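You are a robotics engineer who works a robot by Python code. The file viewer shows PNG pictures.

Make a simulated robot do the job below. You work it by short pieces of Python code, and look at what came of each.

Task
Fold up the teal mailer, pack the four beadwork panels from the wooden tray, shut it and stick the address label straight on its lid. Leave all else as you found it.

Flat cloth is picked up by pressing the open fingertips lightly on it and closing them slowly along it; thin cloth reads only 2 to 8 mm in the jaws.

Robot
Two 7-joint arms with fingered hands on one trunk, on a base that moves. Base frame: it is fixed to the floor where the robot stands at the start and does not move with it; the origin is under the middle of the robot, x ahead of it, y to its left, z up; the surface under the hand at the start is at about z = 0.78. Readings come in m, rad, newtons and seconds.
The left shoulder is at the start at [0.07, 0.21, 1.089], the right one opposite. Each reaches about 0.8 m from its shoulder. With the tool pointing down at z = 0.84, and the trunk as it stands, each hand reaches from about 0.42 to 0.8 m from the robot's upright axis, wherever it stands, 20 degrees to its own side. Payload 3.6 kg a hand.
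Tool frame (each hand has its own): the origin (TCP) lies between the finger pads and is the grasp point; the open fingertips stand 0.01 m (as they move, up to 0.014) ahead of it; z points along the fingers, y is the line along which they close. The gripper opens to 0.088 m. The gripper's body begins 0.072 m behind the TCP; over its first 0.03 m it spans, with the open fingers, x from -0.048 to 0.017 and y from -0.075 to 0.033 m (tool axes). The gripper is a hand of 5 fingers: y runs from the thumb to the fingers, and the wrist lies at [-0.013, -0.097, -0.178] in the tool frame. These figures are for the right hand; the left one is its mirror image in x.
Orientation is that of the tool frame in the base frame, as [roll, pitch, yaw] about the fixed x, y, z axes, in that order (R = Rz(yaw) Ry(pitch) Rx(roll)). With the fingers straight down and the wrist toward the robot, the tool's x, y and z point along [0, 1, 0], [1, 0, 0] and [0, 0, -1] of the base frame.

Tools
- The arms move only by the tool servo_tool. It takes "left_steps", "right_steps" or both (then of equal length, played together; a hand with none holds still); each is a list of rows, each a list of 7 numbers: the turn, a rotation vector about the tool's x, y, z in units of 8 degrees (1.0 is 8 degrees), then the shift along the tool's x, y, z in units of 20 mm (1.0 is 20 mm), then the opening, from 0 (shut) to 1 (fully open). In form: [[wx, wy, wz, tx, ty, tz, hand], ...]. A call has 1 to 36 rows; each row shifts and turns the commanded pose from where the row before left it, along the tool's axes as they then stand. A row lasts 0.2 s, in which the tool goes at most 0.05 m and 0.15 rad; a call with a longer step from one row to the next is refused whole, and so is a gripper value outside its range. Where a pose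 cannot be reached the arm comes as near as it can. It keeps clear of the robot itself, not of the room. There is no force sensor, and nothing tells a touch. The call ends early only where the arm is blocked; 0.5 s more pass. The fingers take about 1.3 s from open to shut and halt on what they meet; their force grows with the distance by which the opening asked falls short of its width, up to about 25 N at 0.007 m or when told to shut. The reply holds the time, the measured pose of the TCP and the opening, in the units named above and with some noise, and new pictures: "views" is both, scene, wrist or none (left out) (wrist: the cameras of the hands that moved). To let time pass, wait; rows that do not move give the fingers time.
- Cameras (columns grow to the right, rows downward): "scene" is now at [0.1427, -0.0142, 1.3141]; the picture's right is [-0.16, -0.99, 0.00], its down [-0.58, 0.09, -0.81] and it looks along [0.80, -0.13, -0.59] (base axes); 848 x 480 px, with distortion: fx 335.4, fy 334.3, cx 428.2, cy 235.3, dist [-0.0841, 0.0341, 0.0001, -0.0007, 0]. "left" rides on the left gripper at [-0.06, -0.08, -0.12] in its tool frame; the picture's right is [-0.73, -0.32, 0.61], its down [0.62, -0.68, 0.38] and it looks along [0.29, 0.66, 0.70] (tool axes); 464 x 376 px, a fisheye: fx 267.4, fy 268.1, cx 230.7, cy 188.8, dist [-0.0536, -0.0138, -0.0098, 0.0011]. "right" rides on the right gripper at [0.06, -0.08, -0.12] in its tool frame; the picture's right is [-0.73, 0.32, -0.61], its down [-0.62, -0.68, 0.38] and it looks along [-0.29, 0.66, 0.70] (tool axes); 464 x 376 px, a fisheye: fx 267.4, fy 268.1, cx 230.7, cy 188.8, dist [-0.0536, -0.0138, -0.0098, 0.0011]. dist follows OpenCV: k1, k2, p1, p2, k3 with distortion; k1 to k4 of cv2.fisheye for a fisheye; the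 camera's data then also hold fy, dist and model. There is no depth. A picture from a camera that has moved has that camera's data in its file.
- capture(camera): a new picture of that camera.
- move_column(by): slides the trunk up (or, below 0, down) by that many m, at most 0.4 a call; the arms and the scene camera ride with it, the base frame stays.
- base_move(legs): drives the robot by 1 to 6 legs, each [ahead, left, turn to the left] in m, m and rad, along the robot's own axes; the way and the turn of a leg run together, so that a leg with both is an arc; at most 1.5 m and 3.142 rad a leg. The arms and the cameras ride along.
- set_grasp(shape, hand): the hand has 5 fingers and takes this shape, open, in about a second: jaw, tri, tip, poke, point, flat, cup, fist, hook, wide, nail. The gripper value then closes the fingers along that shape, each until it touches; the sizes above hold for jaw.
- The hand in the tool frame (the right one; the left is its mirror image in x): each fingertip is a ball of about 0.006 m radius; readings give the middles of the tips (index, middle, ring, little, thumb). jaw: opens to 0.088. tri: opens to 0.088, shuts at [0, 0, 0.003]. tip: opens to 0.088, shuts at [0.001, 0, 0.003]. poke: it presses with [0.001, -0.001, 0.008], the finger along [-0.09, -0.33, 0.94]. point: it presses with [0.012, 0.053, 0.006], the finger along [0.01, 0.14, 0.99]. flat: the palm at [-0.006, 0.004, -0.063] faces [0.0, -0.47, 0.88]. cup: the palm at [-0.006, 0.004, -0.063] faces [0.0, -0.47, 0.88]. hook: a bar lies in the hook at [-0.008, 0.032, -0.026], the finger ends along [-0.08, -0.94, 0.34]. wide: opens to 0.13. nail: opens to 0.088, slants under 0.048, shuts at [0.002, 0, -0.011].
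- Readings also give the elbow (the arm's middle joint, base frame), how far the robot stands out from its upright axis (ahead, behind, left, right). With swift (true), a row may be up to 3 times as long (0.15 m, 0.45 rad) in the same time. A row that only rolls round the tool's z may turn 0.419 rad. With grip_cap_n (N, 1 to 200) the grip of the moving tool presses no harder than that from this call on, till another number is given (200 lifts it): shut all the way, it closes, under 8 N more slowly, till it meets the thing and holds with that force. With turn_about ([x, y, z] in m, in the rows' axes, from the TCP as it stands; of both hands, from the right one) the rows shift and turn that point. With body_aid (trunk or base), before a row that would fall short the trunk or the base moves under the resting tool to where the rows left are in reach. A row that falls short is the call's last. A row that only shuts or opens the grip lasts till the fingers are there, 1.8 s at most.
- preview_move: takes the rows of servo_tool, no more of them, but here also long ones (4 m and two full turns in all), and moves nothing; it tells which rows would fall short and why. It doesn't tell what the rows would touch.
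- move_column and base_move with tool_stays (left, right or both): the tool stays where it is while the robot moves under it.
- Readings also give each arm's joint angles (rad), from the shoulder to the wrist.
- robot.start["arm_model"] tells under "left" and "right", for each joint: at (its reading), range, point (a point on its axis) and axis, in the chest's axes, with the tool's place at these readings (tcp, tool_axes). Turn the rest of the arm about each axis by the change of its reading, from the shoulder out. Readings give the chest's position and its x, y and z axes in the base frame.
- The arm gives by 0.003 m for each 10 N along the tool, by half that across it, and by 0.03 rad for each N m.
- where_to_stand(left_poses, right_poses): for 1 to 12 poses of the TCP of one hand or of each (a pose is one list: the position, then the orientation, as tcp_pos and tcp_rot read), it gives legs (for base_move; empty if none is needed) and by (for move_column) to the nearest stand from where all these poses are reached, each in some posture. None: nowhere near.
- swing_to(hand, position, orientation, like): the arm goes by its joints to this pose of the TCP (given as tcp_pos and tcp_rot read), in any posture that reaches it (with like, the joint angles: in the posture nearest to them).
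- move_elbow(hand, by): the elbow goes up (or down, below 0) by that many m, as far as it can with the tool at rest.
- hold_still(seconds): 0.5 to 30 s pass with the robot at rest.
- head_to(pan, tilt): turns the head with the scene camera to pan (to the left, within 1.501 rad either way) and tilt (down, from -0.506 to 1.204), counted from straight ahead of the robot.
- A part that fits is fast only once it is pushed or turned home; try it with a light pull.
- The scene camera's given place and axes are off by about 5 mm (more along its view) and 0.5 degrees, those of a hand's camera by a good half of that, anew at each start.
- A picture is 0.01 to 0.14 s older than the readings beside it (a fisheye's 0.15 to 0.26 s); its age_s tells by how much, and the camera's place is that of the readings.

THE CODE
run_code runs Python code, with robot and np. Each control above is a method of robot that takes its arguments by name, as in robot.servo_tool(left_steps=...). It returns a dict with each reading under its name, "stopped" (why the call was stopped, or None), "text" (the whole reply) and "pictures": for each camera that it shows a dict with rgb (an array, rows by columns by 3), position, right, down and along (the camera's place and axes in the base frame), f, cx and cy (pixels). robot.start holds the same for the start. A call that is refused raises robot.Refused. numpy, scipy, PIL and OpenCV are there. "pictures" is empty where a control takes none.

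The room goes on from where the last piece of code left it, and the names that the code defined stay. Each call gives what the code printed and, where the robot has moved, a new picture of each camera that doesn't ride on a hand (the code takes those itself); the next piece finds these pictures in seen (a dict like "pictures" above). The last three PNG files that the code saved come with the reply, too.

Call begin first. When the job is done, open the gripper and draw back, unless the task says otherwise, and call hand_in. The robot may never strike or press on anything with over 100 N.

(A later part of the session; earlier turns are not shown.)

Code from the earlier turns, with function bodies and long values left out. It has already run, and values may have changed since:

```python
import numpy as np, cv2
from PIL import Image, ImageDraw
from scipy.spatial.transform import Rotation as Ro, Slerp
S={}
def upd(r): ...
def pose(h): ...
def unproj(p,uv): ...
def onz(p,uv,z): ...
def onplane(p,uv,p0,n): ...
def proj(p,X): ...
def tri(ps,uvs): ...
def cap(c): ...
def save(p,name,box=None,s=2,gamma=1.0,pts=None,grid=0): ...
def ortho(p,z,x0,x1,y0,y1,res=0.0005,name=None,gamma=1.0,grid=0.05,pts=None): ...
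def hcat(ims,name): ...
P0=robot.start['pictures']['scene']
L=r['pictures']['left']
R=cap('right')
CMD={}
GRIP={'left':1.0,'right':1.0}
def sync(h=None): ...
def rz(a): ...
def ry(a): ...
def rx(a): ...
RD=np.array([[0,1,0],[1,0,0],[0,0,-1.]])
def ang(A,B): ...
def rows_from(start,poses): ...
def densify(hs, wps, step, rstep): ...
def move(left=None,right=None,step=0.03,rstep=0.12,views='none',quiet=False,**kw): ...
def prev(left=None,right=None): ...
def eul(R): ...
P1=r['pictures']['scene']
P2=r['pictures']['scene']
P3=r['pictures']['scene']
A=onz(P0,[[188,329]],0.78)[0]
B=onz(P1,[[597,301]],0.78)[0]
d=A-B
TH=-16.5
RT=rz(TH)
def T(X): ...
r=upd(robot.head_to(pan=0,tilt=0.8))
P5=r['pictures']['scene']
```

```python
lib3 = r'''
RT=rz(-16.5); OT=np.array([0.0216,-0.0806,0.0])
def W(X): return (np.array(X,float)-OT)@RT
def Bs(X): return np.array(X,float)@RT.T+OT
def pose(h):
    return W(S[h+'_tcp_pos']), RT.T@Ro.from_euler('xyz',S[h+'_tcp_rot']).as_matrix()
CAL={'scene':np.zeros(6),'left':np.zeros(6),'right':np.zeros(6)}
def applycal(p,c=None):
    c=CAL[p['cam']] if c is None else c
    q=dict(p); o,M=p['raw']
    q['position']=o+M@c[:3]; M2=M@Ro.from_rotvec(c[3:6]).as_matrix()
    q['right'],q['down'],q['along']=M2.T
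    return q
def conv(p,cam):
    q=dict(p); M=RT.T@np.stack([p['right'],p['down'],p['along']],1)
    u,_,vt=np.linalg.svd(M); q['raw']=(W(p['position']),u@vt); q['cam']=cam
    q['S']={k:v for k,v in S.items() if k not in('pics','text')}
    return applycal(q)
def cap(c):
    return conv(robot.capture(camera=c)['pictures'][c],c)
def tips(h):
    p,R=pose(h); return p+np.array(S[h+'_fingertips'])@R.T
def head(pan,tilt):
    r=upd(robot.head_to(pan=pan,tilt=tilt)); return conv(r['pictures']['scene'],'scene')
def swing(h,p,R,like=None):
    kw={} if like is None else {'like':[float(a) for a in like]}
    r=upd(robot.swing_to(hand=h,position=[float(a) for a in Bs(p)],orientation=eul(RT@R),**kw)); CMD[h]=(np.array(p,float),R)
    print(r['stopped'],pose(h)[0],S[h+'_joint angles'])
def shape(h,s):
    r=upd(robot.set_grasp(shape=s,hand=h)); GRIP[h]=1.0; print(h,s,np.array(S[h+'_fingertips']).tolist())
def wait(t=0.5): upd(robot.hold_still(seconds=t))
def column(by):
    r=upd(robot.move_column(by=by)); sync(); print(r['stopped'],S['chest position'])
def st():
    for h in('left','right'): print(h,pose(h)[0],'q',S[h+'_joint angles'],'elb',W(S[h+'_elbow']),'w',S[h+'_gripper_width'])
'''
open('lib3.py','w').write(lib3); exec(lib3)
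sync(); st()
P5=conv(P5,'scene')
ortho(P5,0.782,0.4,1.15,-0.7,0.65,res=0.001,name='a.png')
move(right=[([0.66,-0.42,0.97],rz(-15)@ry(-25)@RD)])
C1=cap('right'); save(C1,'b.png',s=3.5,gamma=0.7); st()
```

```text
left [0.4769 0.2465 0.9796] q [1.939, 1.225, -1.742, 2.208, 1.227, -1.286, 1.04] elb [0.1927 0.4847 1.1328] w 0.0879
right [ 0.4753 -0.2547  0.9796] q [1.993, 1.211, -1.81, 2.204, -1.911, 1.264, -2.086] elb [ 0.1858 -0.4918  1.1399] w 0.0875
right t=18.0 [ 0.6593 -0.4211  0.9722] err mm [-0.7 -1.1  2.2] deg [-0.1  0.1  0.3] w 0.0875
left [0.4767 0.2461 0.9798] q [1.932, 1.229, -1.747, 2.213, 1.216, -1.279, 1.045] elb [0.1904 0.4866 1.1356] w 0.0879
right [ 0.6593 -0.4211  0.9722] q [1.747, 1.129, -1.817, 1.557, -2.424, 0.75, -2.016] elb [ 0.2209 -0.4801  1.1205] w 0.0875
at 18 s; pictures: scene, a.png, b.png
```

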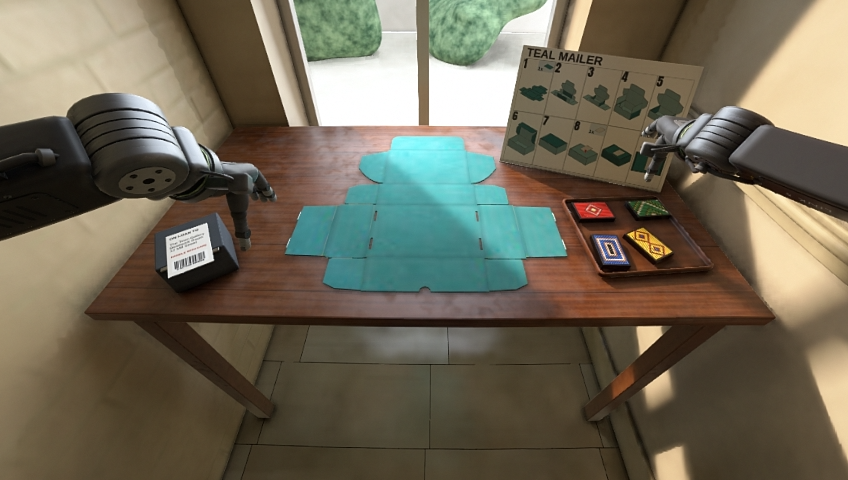

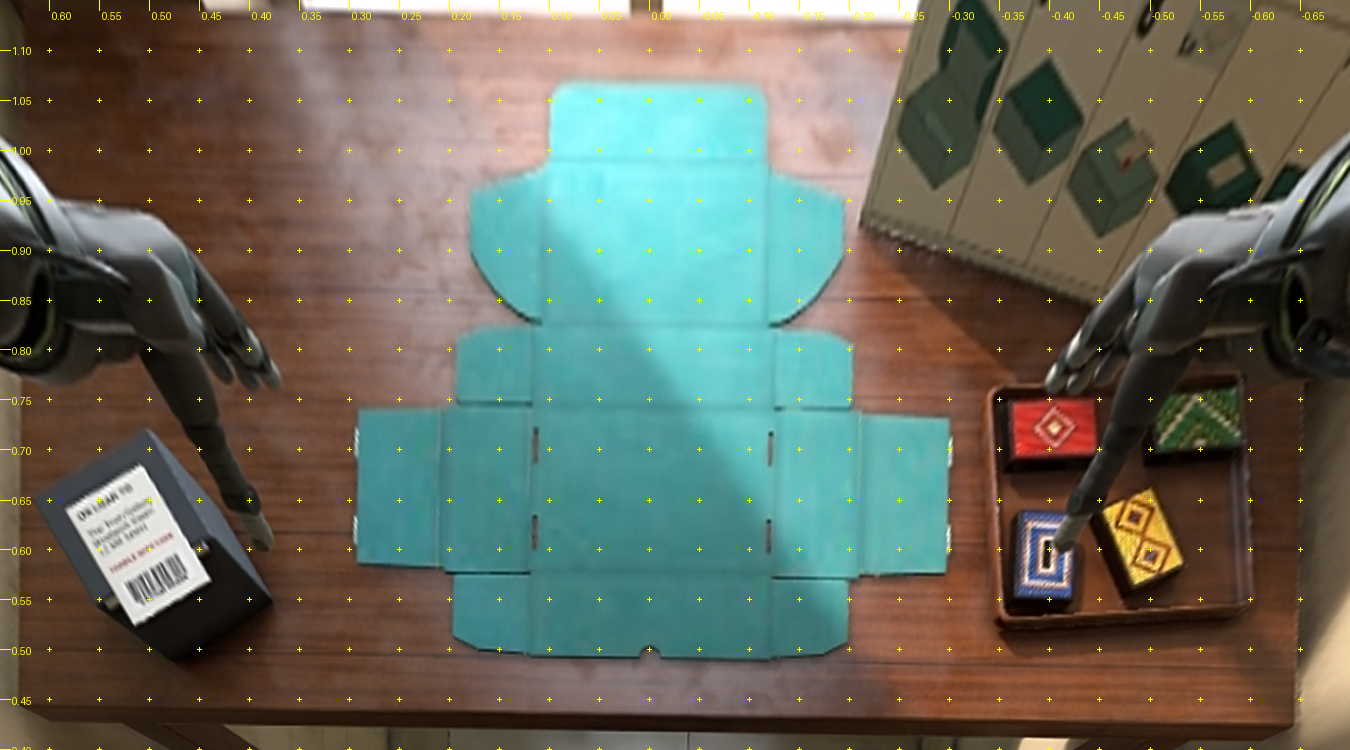

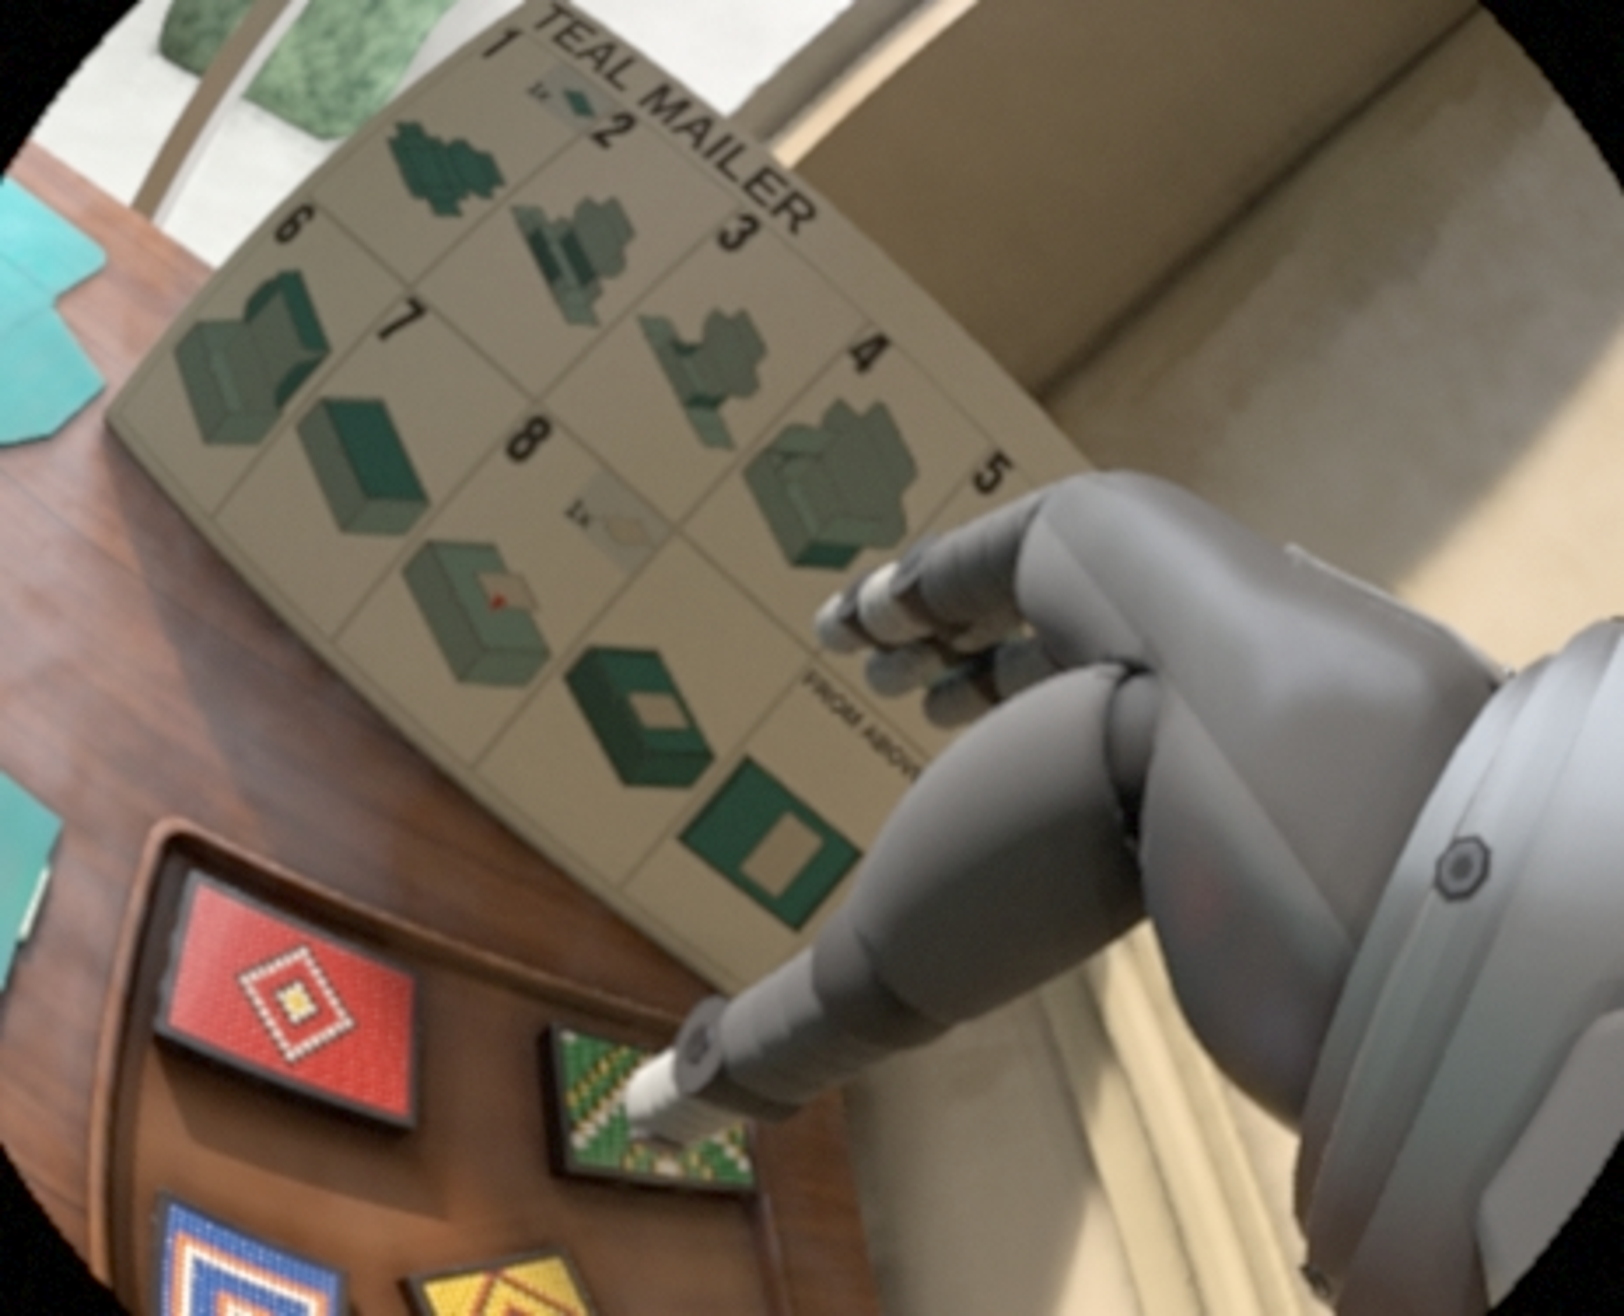

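```python
CP=[]
def mir(p,R):
    M=np.diag([1,-1,1.]); return np.array(p)*[1,-1,1], M@R@np.diag([-1,1,1.])
posesR=[([0.55,-0.17,0.92],RD),([0.62,-0.15,0.87],rz(35)@RD),([0.66,-0.16,0.92],rz(-25)@ry(10)@RD),([0.58,-0.26,0.86],rz(10)@ry(-10)@RD)]
for p,Rr in posesR:
    pl,Rl=mir(p,Rr)
    move(right=[(p,Rr)],left=[(pl,Rl)]); wait(0.5)
    CP.append((cap('left'),cap('right'),cap('scene')))
for i in range(2):
    a=[save(CP[2*i+j][k],None,s=2,grid=50) for j in range(2) for k in range(2)]
    o=Image.new('RGB',(1856,1504))
    for n,im in enumerate(a): o.paste(im,((n%2)*928,(n//2)*752))
    o.save('ab'[i]+'.png')
```

```text
left t=20.5 [0.5482 0.1705 0.9209] err mm [-1.8  0.5  0.9] deg [ 0.1 -0.1  0.1] w 0.0879
right t=20.5 [ 0.5492 -0.171   0.921 ] err mm [-0.8 -1.   1. ] deg [-0.2  0.2  0.2] w 0.0875
left t=23.4 [0.6198 0.1502 0.8734] err mm [-0.2  0.2  3.4] deg [-0.  -0.  -0.2] w 0.0879
right t=23.4 [ 0.6189 -0.1502  0.8706] err mm [-1.1 -0.2  0.6] deg [-0.1 -0.3 -0. ] w 0.0875
left t=26.4 [0.6591 0.1596 0.9221] err mm [-0.9 -0.4  2.1] deg [ 0.  -0.1  0. ] w 0.0879
right t=26.4 [ 0.6583 -0.161   0.9206] err mm [-1.7 -1.   0.6] deg [0. 0. 0.] w 0.0875
left t=28.6 [0.5784 0.2601 0.8609] err mm [-1.6  0.1  0.9] deg [ 0.1 -0.1 -0. ] w 0.0879
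right t=28.6 [ 0.5809 -0.2614  0.8597] err mm [ 0.9 -1.4 -0.3] deg [ 0.  -0.1 -0.1] w 0.0875
at 29 s; pictures: scene, a.png, b.png
```

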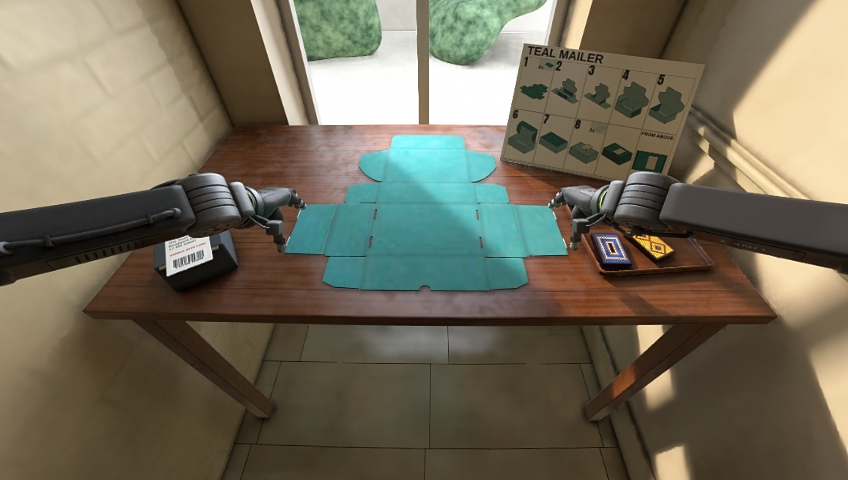

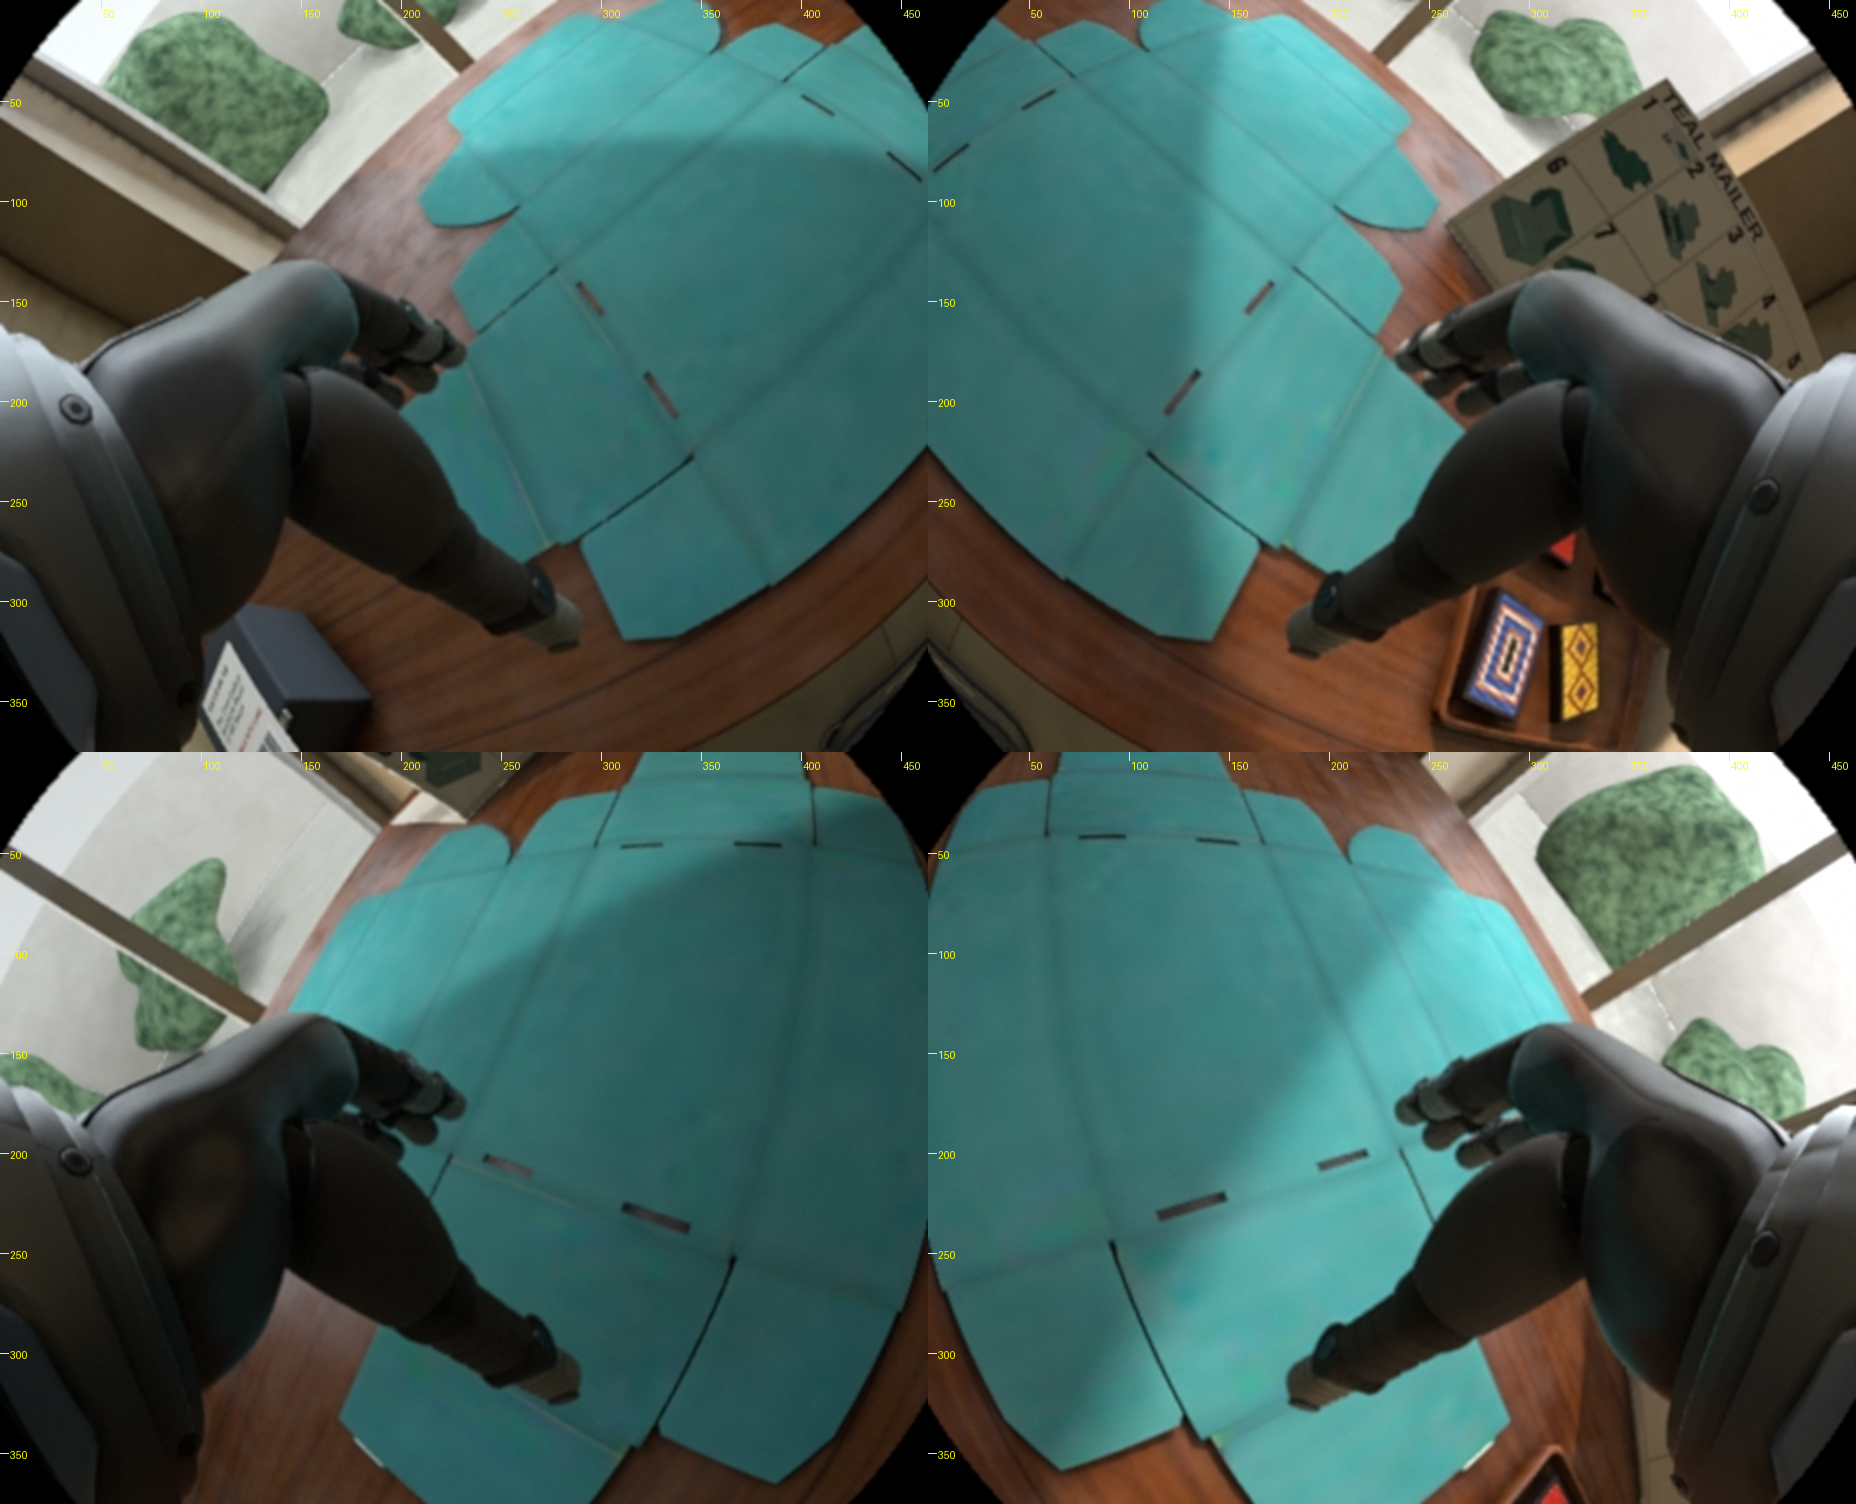

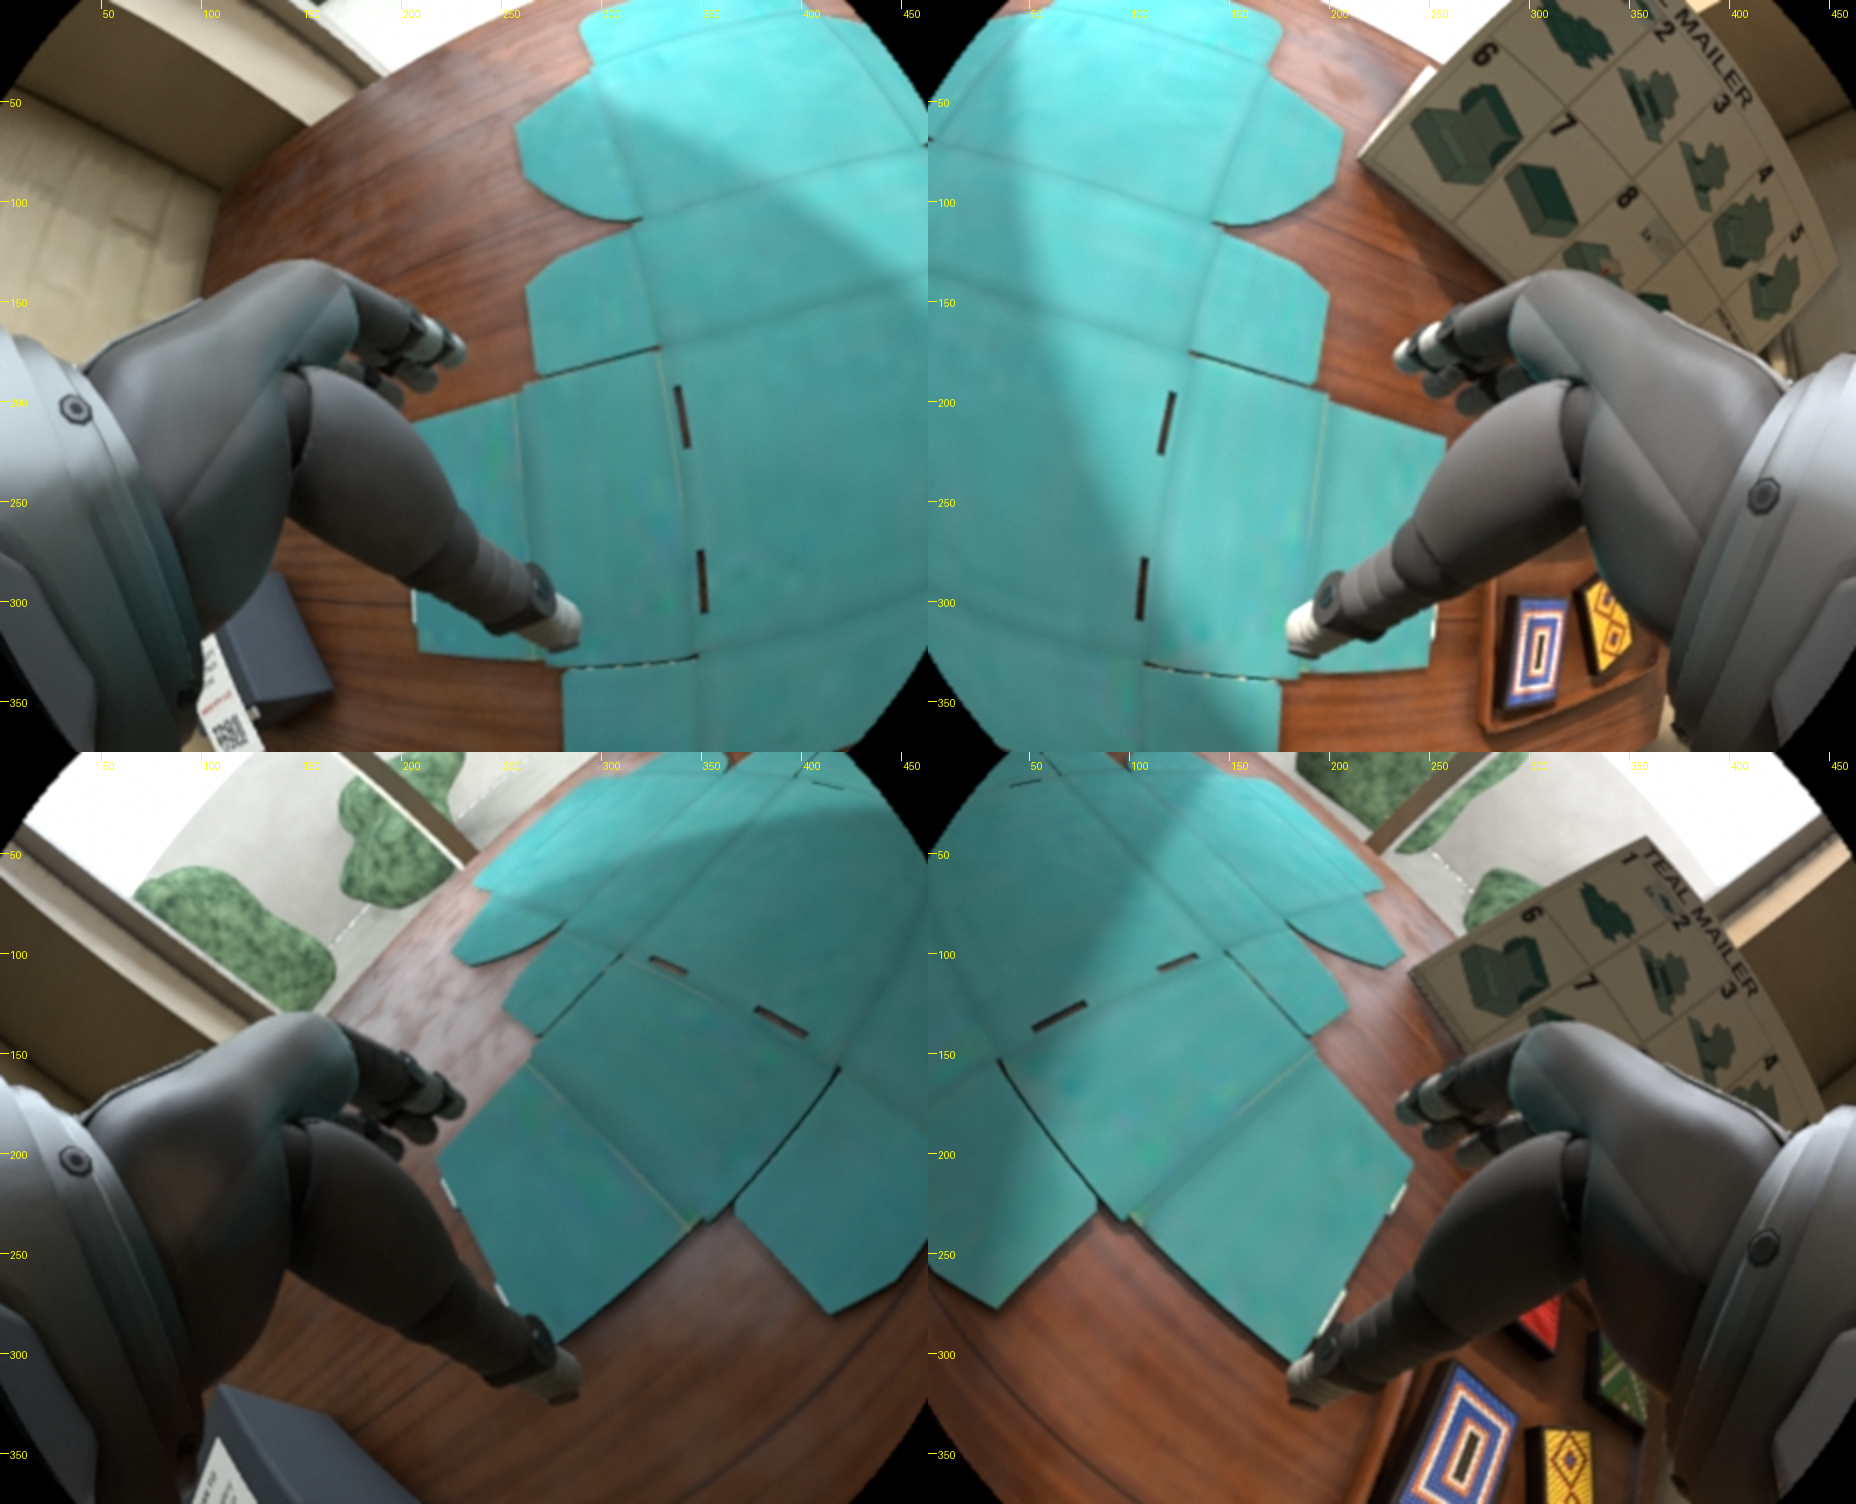

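```python
from scipy.optimize import least_squares
obs={
(0,0):dict(sLB=(590,299),sLF=(661,395),sRB=(818,105),sRF=(905,166),cLB=(556,269),cLF=(693,457),eLF=(624,639),eLB=(452,286),dL=(419,203),cRB=(784,81)),
(0,1):dict(sRB=(1259,297),sRF=(1182,392),sLB=(1039,100),sLF=(951,158),cRB=(1295,268),cRF=(1148,453),eRF=(1213,640),eRB=(1401,288),dR=(1438,204),cLB=(1075,77)),
(1,0):dict(sLB=(508,1165),sLF=(656,1218),sRB=(641,846),sRF=(758,844),cLB=(451,1156),cLF=(734,1257),cRB=(597,846),cRF=(815,843),eLF=(777,1484),iLB=(339,1417)),
(1,1):dict(sRB=(1343,1160),sRF=(1191,1206),sLB=(1217,841),sLF=(1102,837),cRB=(1401,1150),cRF=(1112,1241),cLB=(1264,843),cLF=(1047,835),eRF=(1062,1470),iRB=(1510,1419)),
(2,0):dict(sLB=(682,416),sLF=(703,581),cLB=(659,347),cLF=(698,657),eLB=(526,287),dL=(515,126),iLF=(419,651)),
(2,1):dict(sRB=(1167,423),sRF=(1142,588),cRB=(1190,353),cRF=(1145,663),eRB=(1329,294),dR=(1343,129),iRB=(1447,437),iRF=(1428,666)),
(3,0):dict(sLB=(669,965),sLF=(781,1021),sRB=(828,785),cLB=(622,954),cLF=(839,1068),eLF=(831,1314),eLB=(502,1006),dL=(451,952),iLB=(436,1158)),
(3,1):dict(sRB=(1177,962),sRF=(1059,1016),sLB=(1025,783),cRB=(1226,951),cRF=(999,1060),eRF=(997,1308),eRB=(1349,1011),dR=(1405,956),iRB=(1413,1164))}
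OB=[]
for (i,k),d in obs.items():
    OB.append((CP[i][k],{n:np.array([(u%928)/2-.5,(v%752)/2-.5]) for n,(u,v) in d.items()}))
names=sorted({n for _,d in OB for n in d})
def bundle(OB,cams):
    x0=[]
    for n in names:
        p,d=[o for o in OB if n in o[1]][0]; x0+=list(onz(p,[d[n]],0.782)[0][:2])
    nP=len(x0); x0=np.array(x0+[0.782]+[0]*(6*len(cams))+[0]*(6*len(OB)))
    def f(x):
        X={n:np.array([x[2*i],x[2*i+1],x[nP]]) for i,n in enumerate(names)}
        C={c:x[nP+1+6*i:nP+7+6*i] for i,c in enumerate(cams)}; E=x[nP+1+6*len(cams):].reshape(-1,6)
        r=[]
        for (p,d),e in zip(OB,E):
            q=applycal(p,C[p['cam']]+e); r+=list((proj(q,[X[n] for n in d])-np.array(list(d.values()))).ravel()/0.6)
            r+=list(e/np.array([.0004]*3+[.001]*3))
        for c in cams: r+=list(C[c]/np.array([.003,.003,.004]+[.005]*3)/(1.7 if c=='scene' else 1))
        return np.array(r)
    s=least_squares(f,x0,x_scale=0.001,loss='soft_l1'); x=s.x
    print('rms',np.sqrt(np.mean(s.fun**2)),'z',x[nP])
    cov=np.linalg.inv(s.jac.T@s.jac); print('sd z',np.sqrt(cov[nP,nP]))
    for i,c in enumerate(cams): CAL[c]=x[nP+1+6*i:nP+7+6*i]; print(c,CAL[c])
    return {n:np.array([x[2*i],x[2*i+1],x[nP]]) for i,n in enumerate(names)}
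FX=bundle(OB,['left','right'])
for n in FX: print(n,FX[n])
save(CP[3][2],'a.png',box=(275,125,585,305),s=6,pts=list(FX.values()),grid=20)
```

```text
rms 0.5681920192032429 z 0.7811028028720577
sd z 0.0017060526401523777
left [-0.0012  0.0028  0.0011  0.0007 -0.002  -0.0003]
right [-0.0005  0.0019  0.0011 -0.0004  0.002   0.0038]
cLB [0.735  0.1237 0.7811]
cLF [0.5679 0.1257 0.7811]
cRB [ 0.7308 -0.1205  0.7811]
cRF [ 0.5641 -0.1179  0.7811]
dL [0.9417 0.1836 0.7811]
dR [ 0.9379 -0.1863  0.7811]
eLB [0.7983 0.197  0.7811]
eLF [0.5057 0.2025 0.7811]
eRB [ 0.7925 -0.1964  0.7811]
eRF [ 0.4998 -0.1936  0.7811]
iLB [0.7301 0.2948 0.7811]
iLF [0.5784 0.2982 0.7811]
iRB [ 0.7209 -0.2925  0.7811]
iRF [ 0.5693 -0.2907  0.7811]
sLB [0.6941 0.1188 0.7811]
sLF [0.6078 0.1203 0.7811]
sRB [ 0.6904 -0.1151  0.7811]
sRF [ 0.6037 -0.1139  0.7811]
at 29 s; pictures: a.png
```

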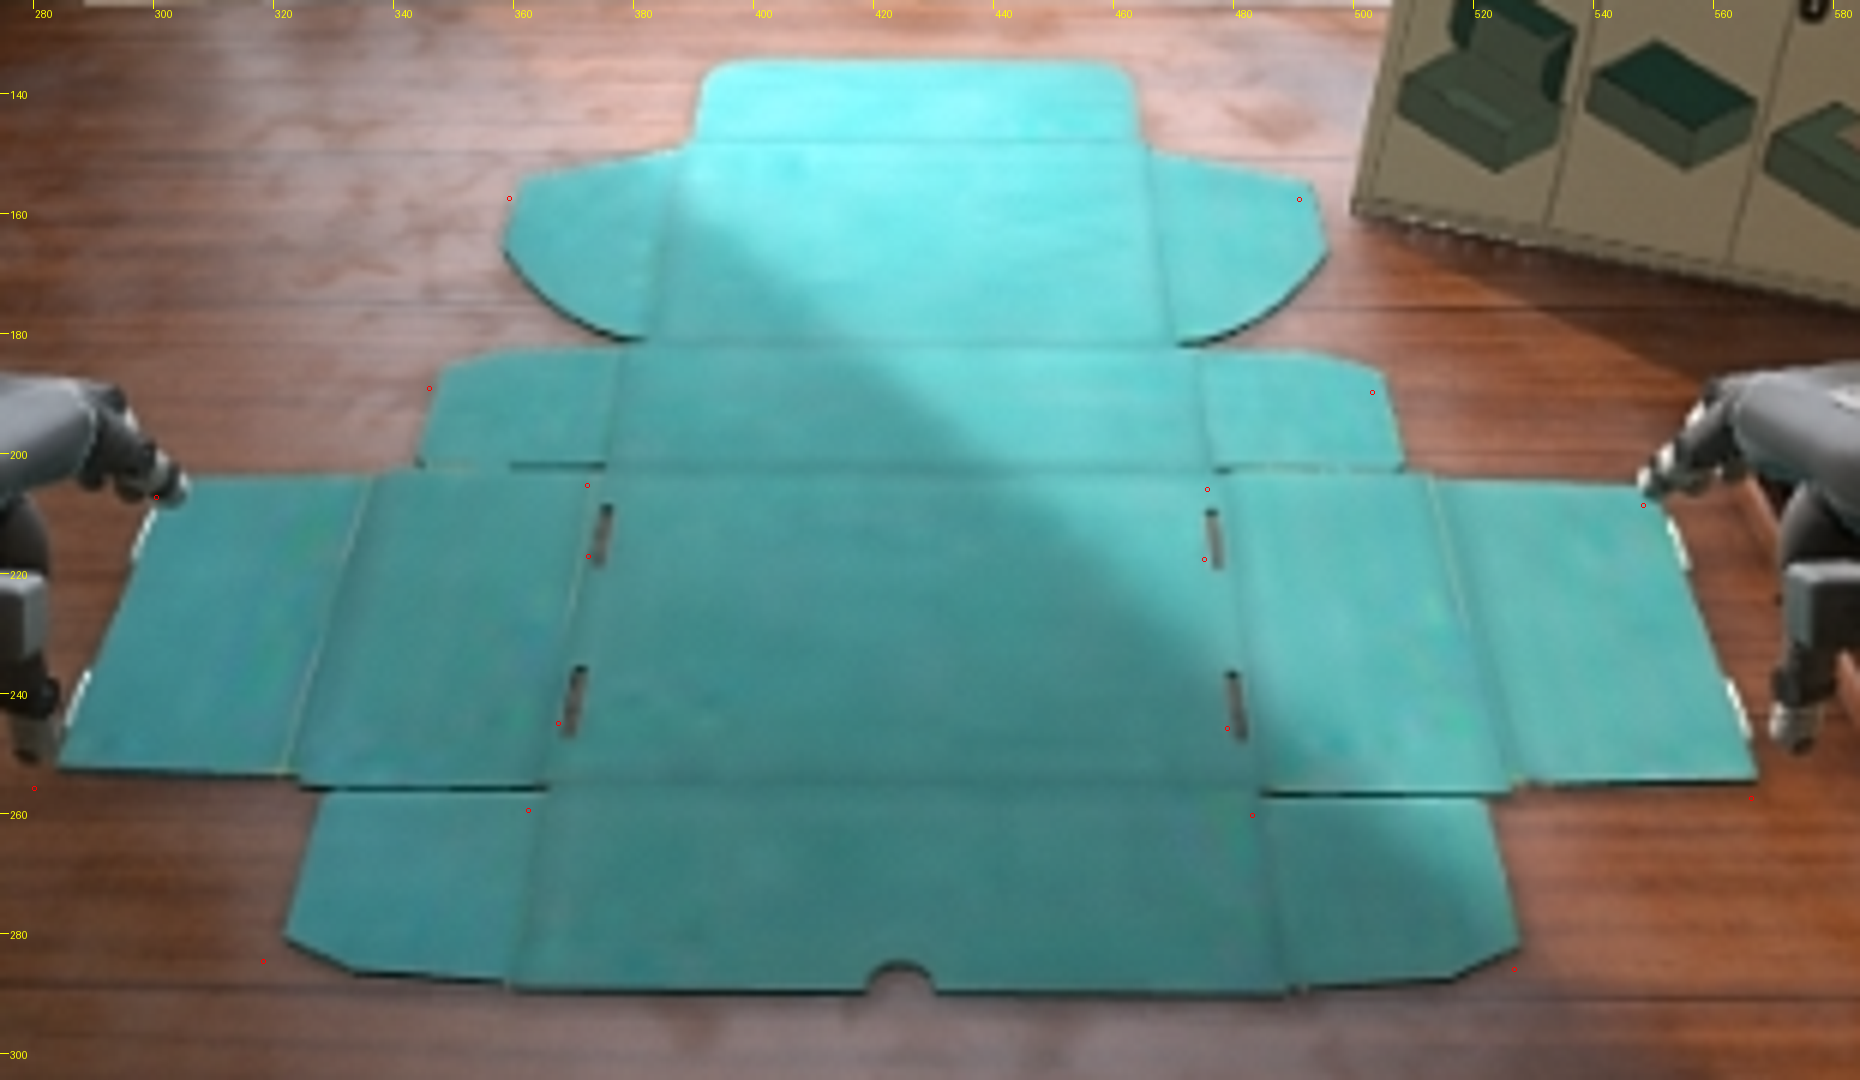

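```python
d=dict(sLB=(603,536),sLF=(574,702),sRB=(1214,539),sRF=(1237,706),cLB=(606,467),cLF=(547,788),cRB=(1214,470),cRF=(1262,794),eLF=(287,934),eRF=(1519,944),eLB=(442,369),eRB=(1383,372),dL=(524,180),dR=(1311,184),iLF=(57,765),iRF=(1757,775))
OB2=OB+[(CP[3][2],{n:np.array([u/6+275-.5,v/6+125-.5]) for n,(u,v) in d.items()})]
FX=bundle(OB2,['left','right','scene'])
for n in FX: print(n,FX[n])
ortho(applycal(CP[3][2]),0.782,0.41,1.09,-0.33,0.33,res=0.0005,name='a.png',pts=list(FX.values()))
move(right=[([0.55,-0.2,0.95],RD)],left=[([0.55,0.2,0.95],RD)])
ims=[]
for s in ['tri','tip','nail','poke','point','flat','hook','wide','jaw']:
    shape('right',s); 
    if s in('nail','poke','point','flat','hook','wide'):
        ims.append(save(cap('scene'),None,box=(480,110,640,270),s=3))
    move(right=[(None,None,0.0)],quiet=True); print('   shut',S['right_fingertips'],S['right_gripper_width'])
    if s in('nail','poke','point','flat','hook','wide'):
        ims.append(save(cap('scene'),None,box=(480,110,640,270),s=3))
    move(right=[(None,None,1.0)],quiet=True)
o=Image.new('RGB',(1920,1440))
for n,im in enumerate(ims): o.paste(im,((n%4)*480,(n//4)*480))
o.save('b.png')
```

```text
rms 0.5461897331632777 z 0.7809553123063303
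sd z 0.0016566103214154012
left [-0.0009  0.0027  0.0013  0.0005 -0.0027 -0.0003]
right [-0.0007  0.0017  0.0012 -0.0008  0.0024  0.0036]
scene [-0.0015  0.0017 -0.0068 -0.0085 -0.004  -0.0003]
cLB [0.7351 0.1236 0.781 ]
cLF [0.568  0.1255 0.781 ]
cRB [ 0.7308 -0.1203  0.781 ]
cRF [ 0.5641 -0.1178  0.781 ]
dL [0.942  0.1835 0.781 ]
dR [ 0.9372 -0.1865  0.781 ]
eLB [0.7983 0.1971 0.781 ]
eLF [0.5058 0.2022 0.781 ]
eRB [ 0.7926 -0.1964  0.781 ]
eRF [ 0.4999 -0.1934  0.781 ]
iLB [0.7301 0.2947 0.781 ]
iLF [0.5784 0.2982 0.781 ]
iRB [ 0.721  -0.2924  0.781 ]
iRF [ 0.5694 -0.2907  0.781 ]
sLB [0.6941 0.1188 0.781 ]
sLF [0.6078 0.1202 0.781 ]
sRB [ 0.6905 -0.1149  0.781 ]
sRF [ 0.6038 -0.1138  0.781 ]
left t=30.4 [0.5464 0.1995 0.9529] err mm [-3.6 -0.5  2.9] deg [ 0.2 -0.  -0.2] w 0.0879
right t=30.4 [ 0.5479 -0.1995  0.9499] err mm [-2.1  0.5 -0.1] deg [-0.   0.1  0.1] w 0.0875
right tri [[0.0077, 0.0491, 0.0015], [-0.0071, 0.0491, 0.003], [-0.0213, -0.0059, -0.0433], [-0.0307, -0.0074, -0.0474], [-0.0003, -0.0503, 0.0005]]
   shut [[0.0073, 0.0002, 0.0026], [-0.0069, 0.0024, 0.0027], [-0.0217, -0.0059, -0.0466], [-0.0303, -0.0072, -0.0518], [0.0007, -0.0041, 0.0023]] 0.0
right tip [[-0.0001, 0.0489, 0.0017], [-0.0087, -0.0029, -0.0388], [-0.0217, -0.0059, -0.0466], [-0.0304, -0.0072, -0.0517], [0.0, -0.05, 0.0008]]
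   shut [[0.0024, 0.0011, 0.0028], [-0.0067, -0.0027, -0.039], [-0.0217, -0.0059, -0.0466], [-0.0304, -0.0072, -0.0517], [-0.0009, -0.0076, 0.0024]] 0.0001
right nail [[0.0, 0.0474, 0.0034], [-0.0069, -0.0024, -0.0408], [-0.0206, -0.0063, -0.0459], [-0.0304, -0.0072, -0.0517], [-0.0009, -0.051, 0.0012]]
   shut [[0.003, 0.0037, -0.0097], [-0.0069, -0.0024, -0.0408], [-0.0206, -0.0063, -0.0459], [-0.0304, -0.0072, -0.0517], [0.0006, -0.0064, -0.0103]] 0.0002
right poke [[0.001, 0.0049, 0.0044], [-0.0085, -0.0029, -0.0369], [-0.0219, -0.0055, -0.0421], [-0.0336, -0.007, -0.0476], [0.0103, 0.0005, -0.0328]]
   shut [[0.0009, 0.0021, 0.003], [-0.0079, -0.0016, -0.0397], [-0.0209, -0.0056, -0.046], [-0.0323, -0.0063, -0.0516], [0.0063, -0.0026, -0.0338]] 0.0
right point [[0.0102, 0.0524, 0.0007], [-0.0082, -0.0069, -0.0438], [-0.0202, -0.0071, -0.0477], [-0.0313, -0.0099, -0.05], [0.0165, 0.0288, -0.0231]]
   shut [[0.0106, 0.0483, 0.0027], [-0.008, -0.0058, -0.048], [-0.0211, -0.0086, -0.0526], [-0.0316, -0.0077, -0.056], [0.0149, 0.0253, -0.0232]] 0.0
right flat [[0.0103, 0.0787, -0.0178], [-0.0096, 0.0857, -0.0117], [-0.0267, 0.0767, -0.0149], [-0.0467, 0.0545, -0.0237], [0.035, 0.0448, -0.0386]]
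   shut [[0.0097, 0.0815, -0.0207], [-0.0083, 0.0897, -0.0164], [-0.0276, 0.0817, -0.0197], [-0.046, 0.0642, -0.0311], [0.0362, 0.0474, -0.0403]] 0.0
right hook [[0.0069, 0.0297, -0.0135], [-0.0085, 0.033, -0.008], [-0.0235, 0.0309, -0.0113], [-0.0407, 0.0224, -0.0236], [0.0413, 0.0425, -0.0363]]
   shut [[0.007, 0.0033, -0.0481], [-0.0083, 0.0025, -0.0471], [-0.0234, 0.0001, -0.0472], [-0.036, -0.0013, -0.052], [0.0332, 0.0443, -0.037]] 0.0008
right wide [[0.0055, 0.0692, -0.0108], [-0.0091, 0.0689, -0.0098], [-0.0235, 0.0672, -0.0123], [-0.0386, 0.061, -0.0267], [0.0059, -0.0657, -0.0088]]
   shut [[0.0049, 0.003, 0.0039], [-0.009, 0.002, 0.0025], [-0.0226, 0.0014, 0.0003], [-0.0356, 0.0044, -0.0099], [-0.0005, -0.005, 0.0037]] 0.0001
right jaw [[0.0048, 0.0505, 0.0017], [-0.0096, 0.0532, 0.0021], [-0.0224, 0.0527, -0.0004], [-0.0369, 0.0506, -0.0186], [0.0019, -0.0513, 0.0014]]
   shut [[0.0055, 0.0016, 0.0039], [-0.0096, 0.0004, 0.0029], [-0.0232, 0.0028, -0.0004], [-0.0356, 0.034, -0.0097], [0.0001, -0.0039, 0.0015]] 0.0002
at 95 s; pictures: scene, a.png, b.png
```

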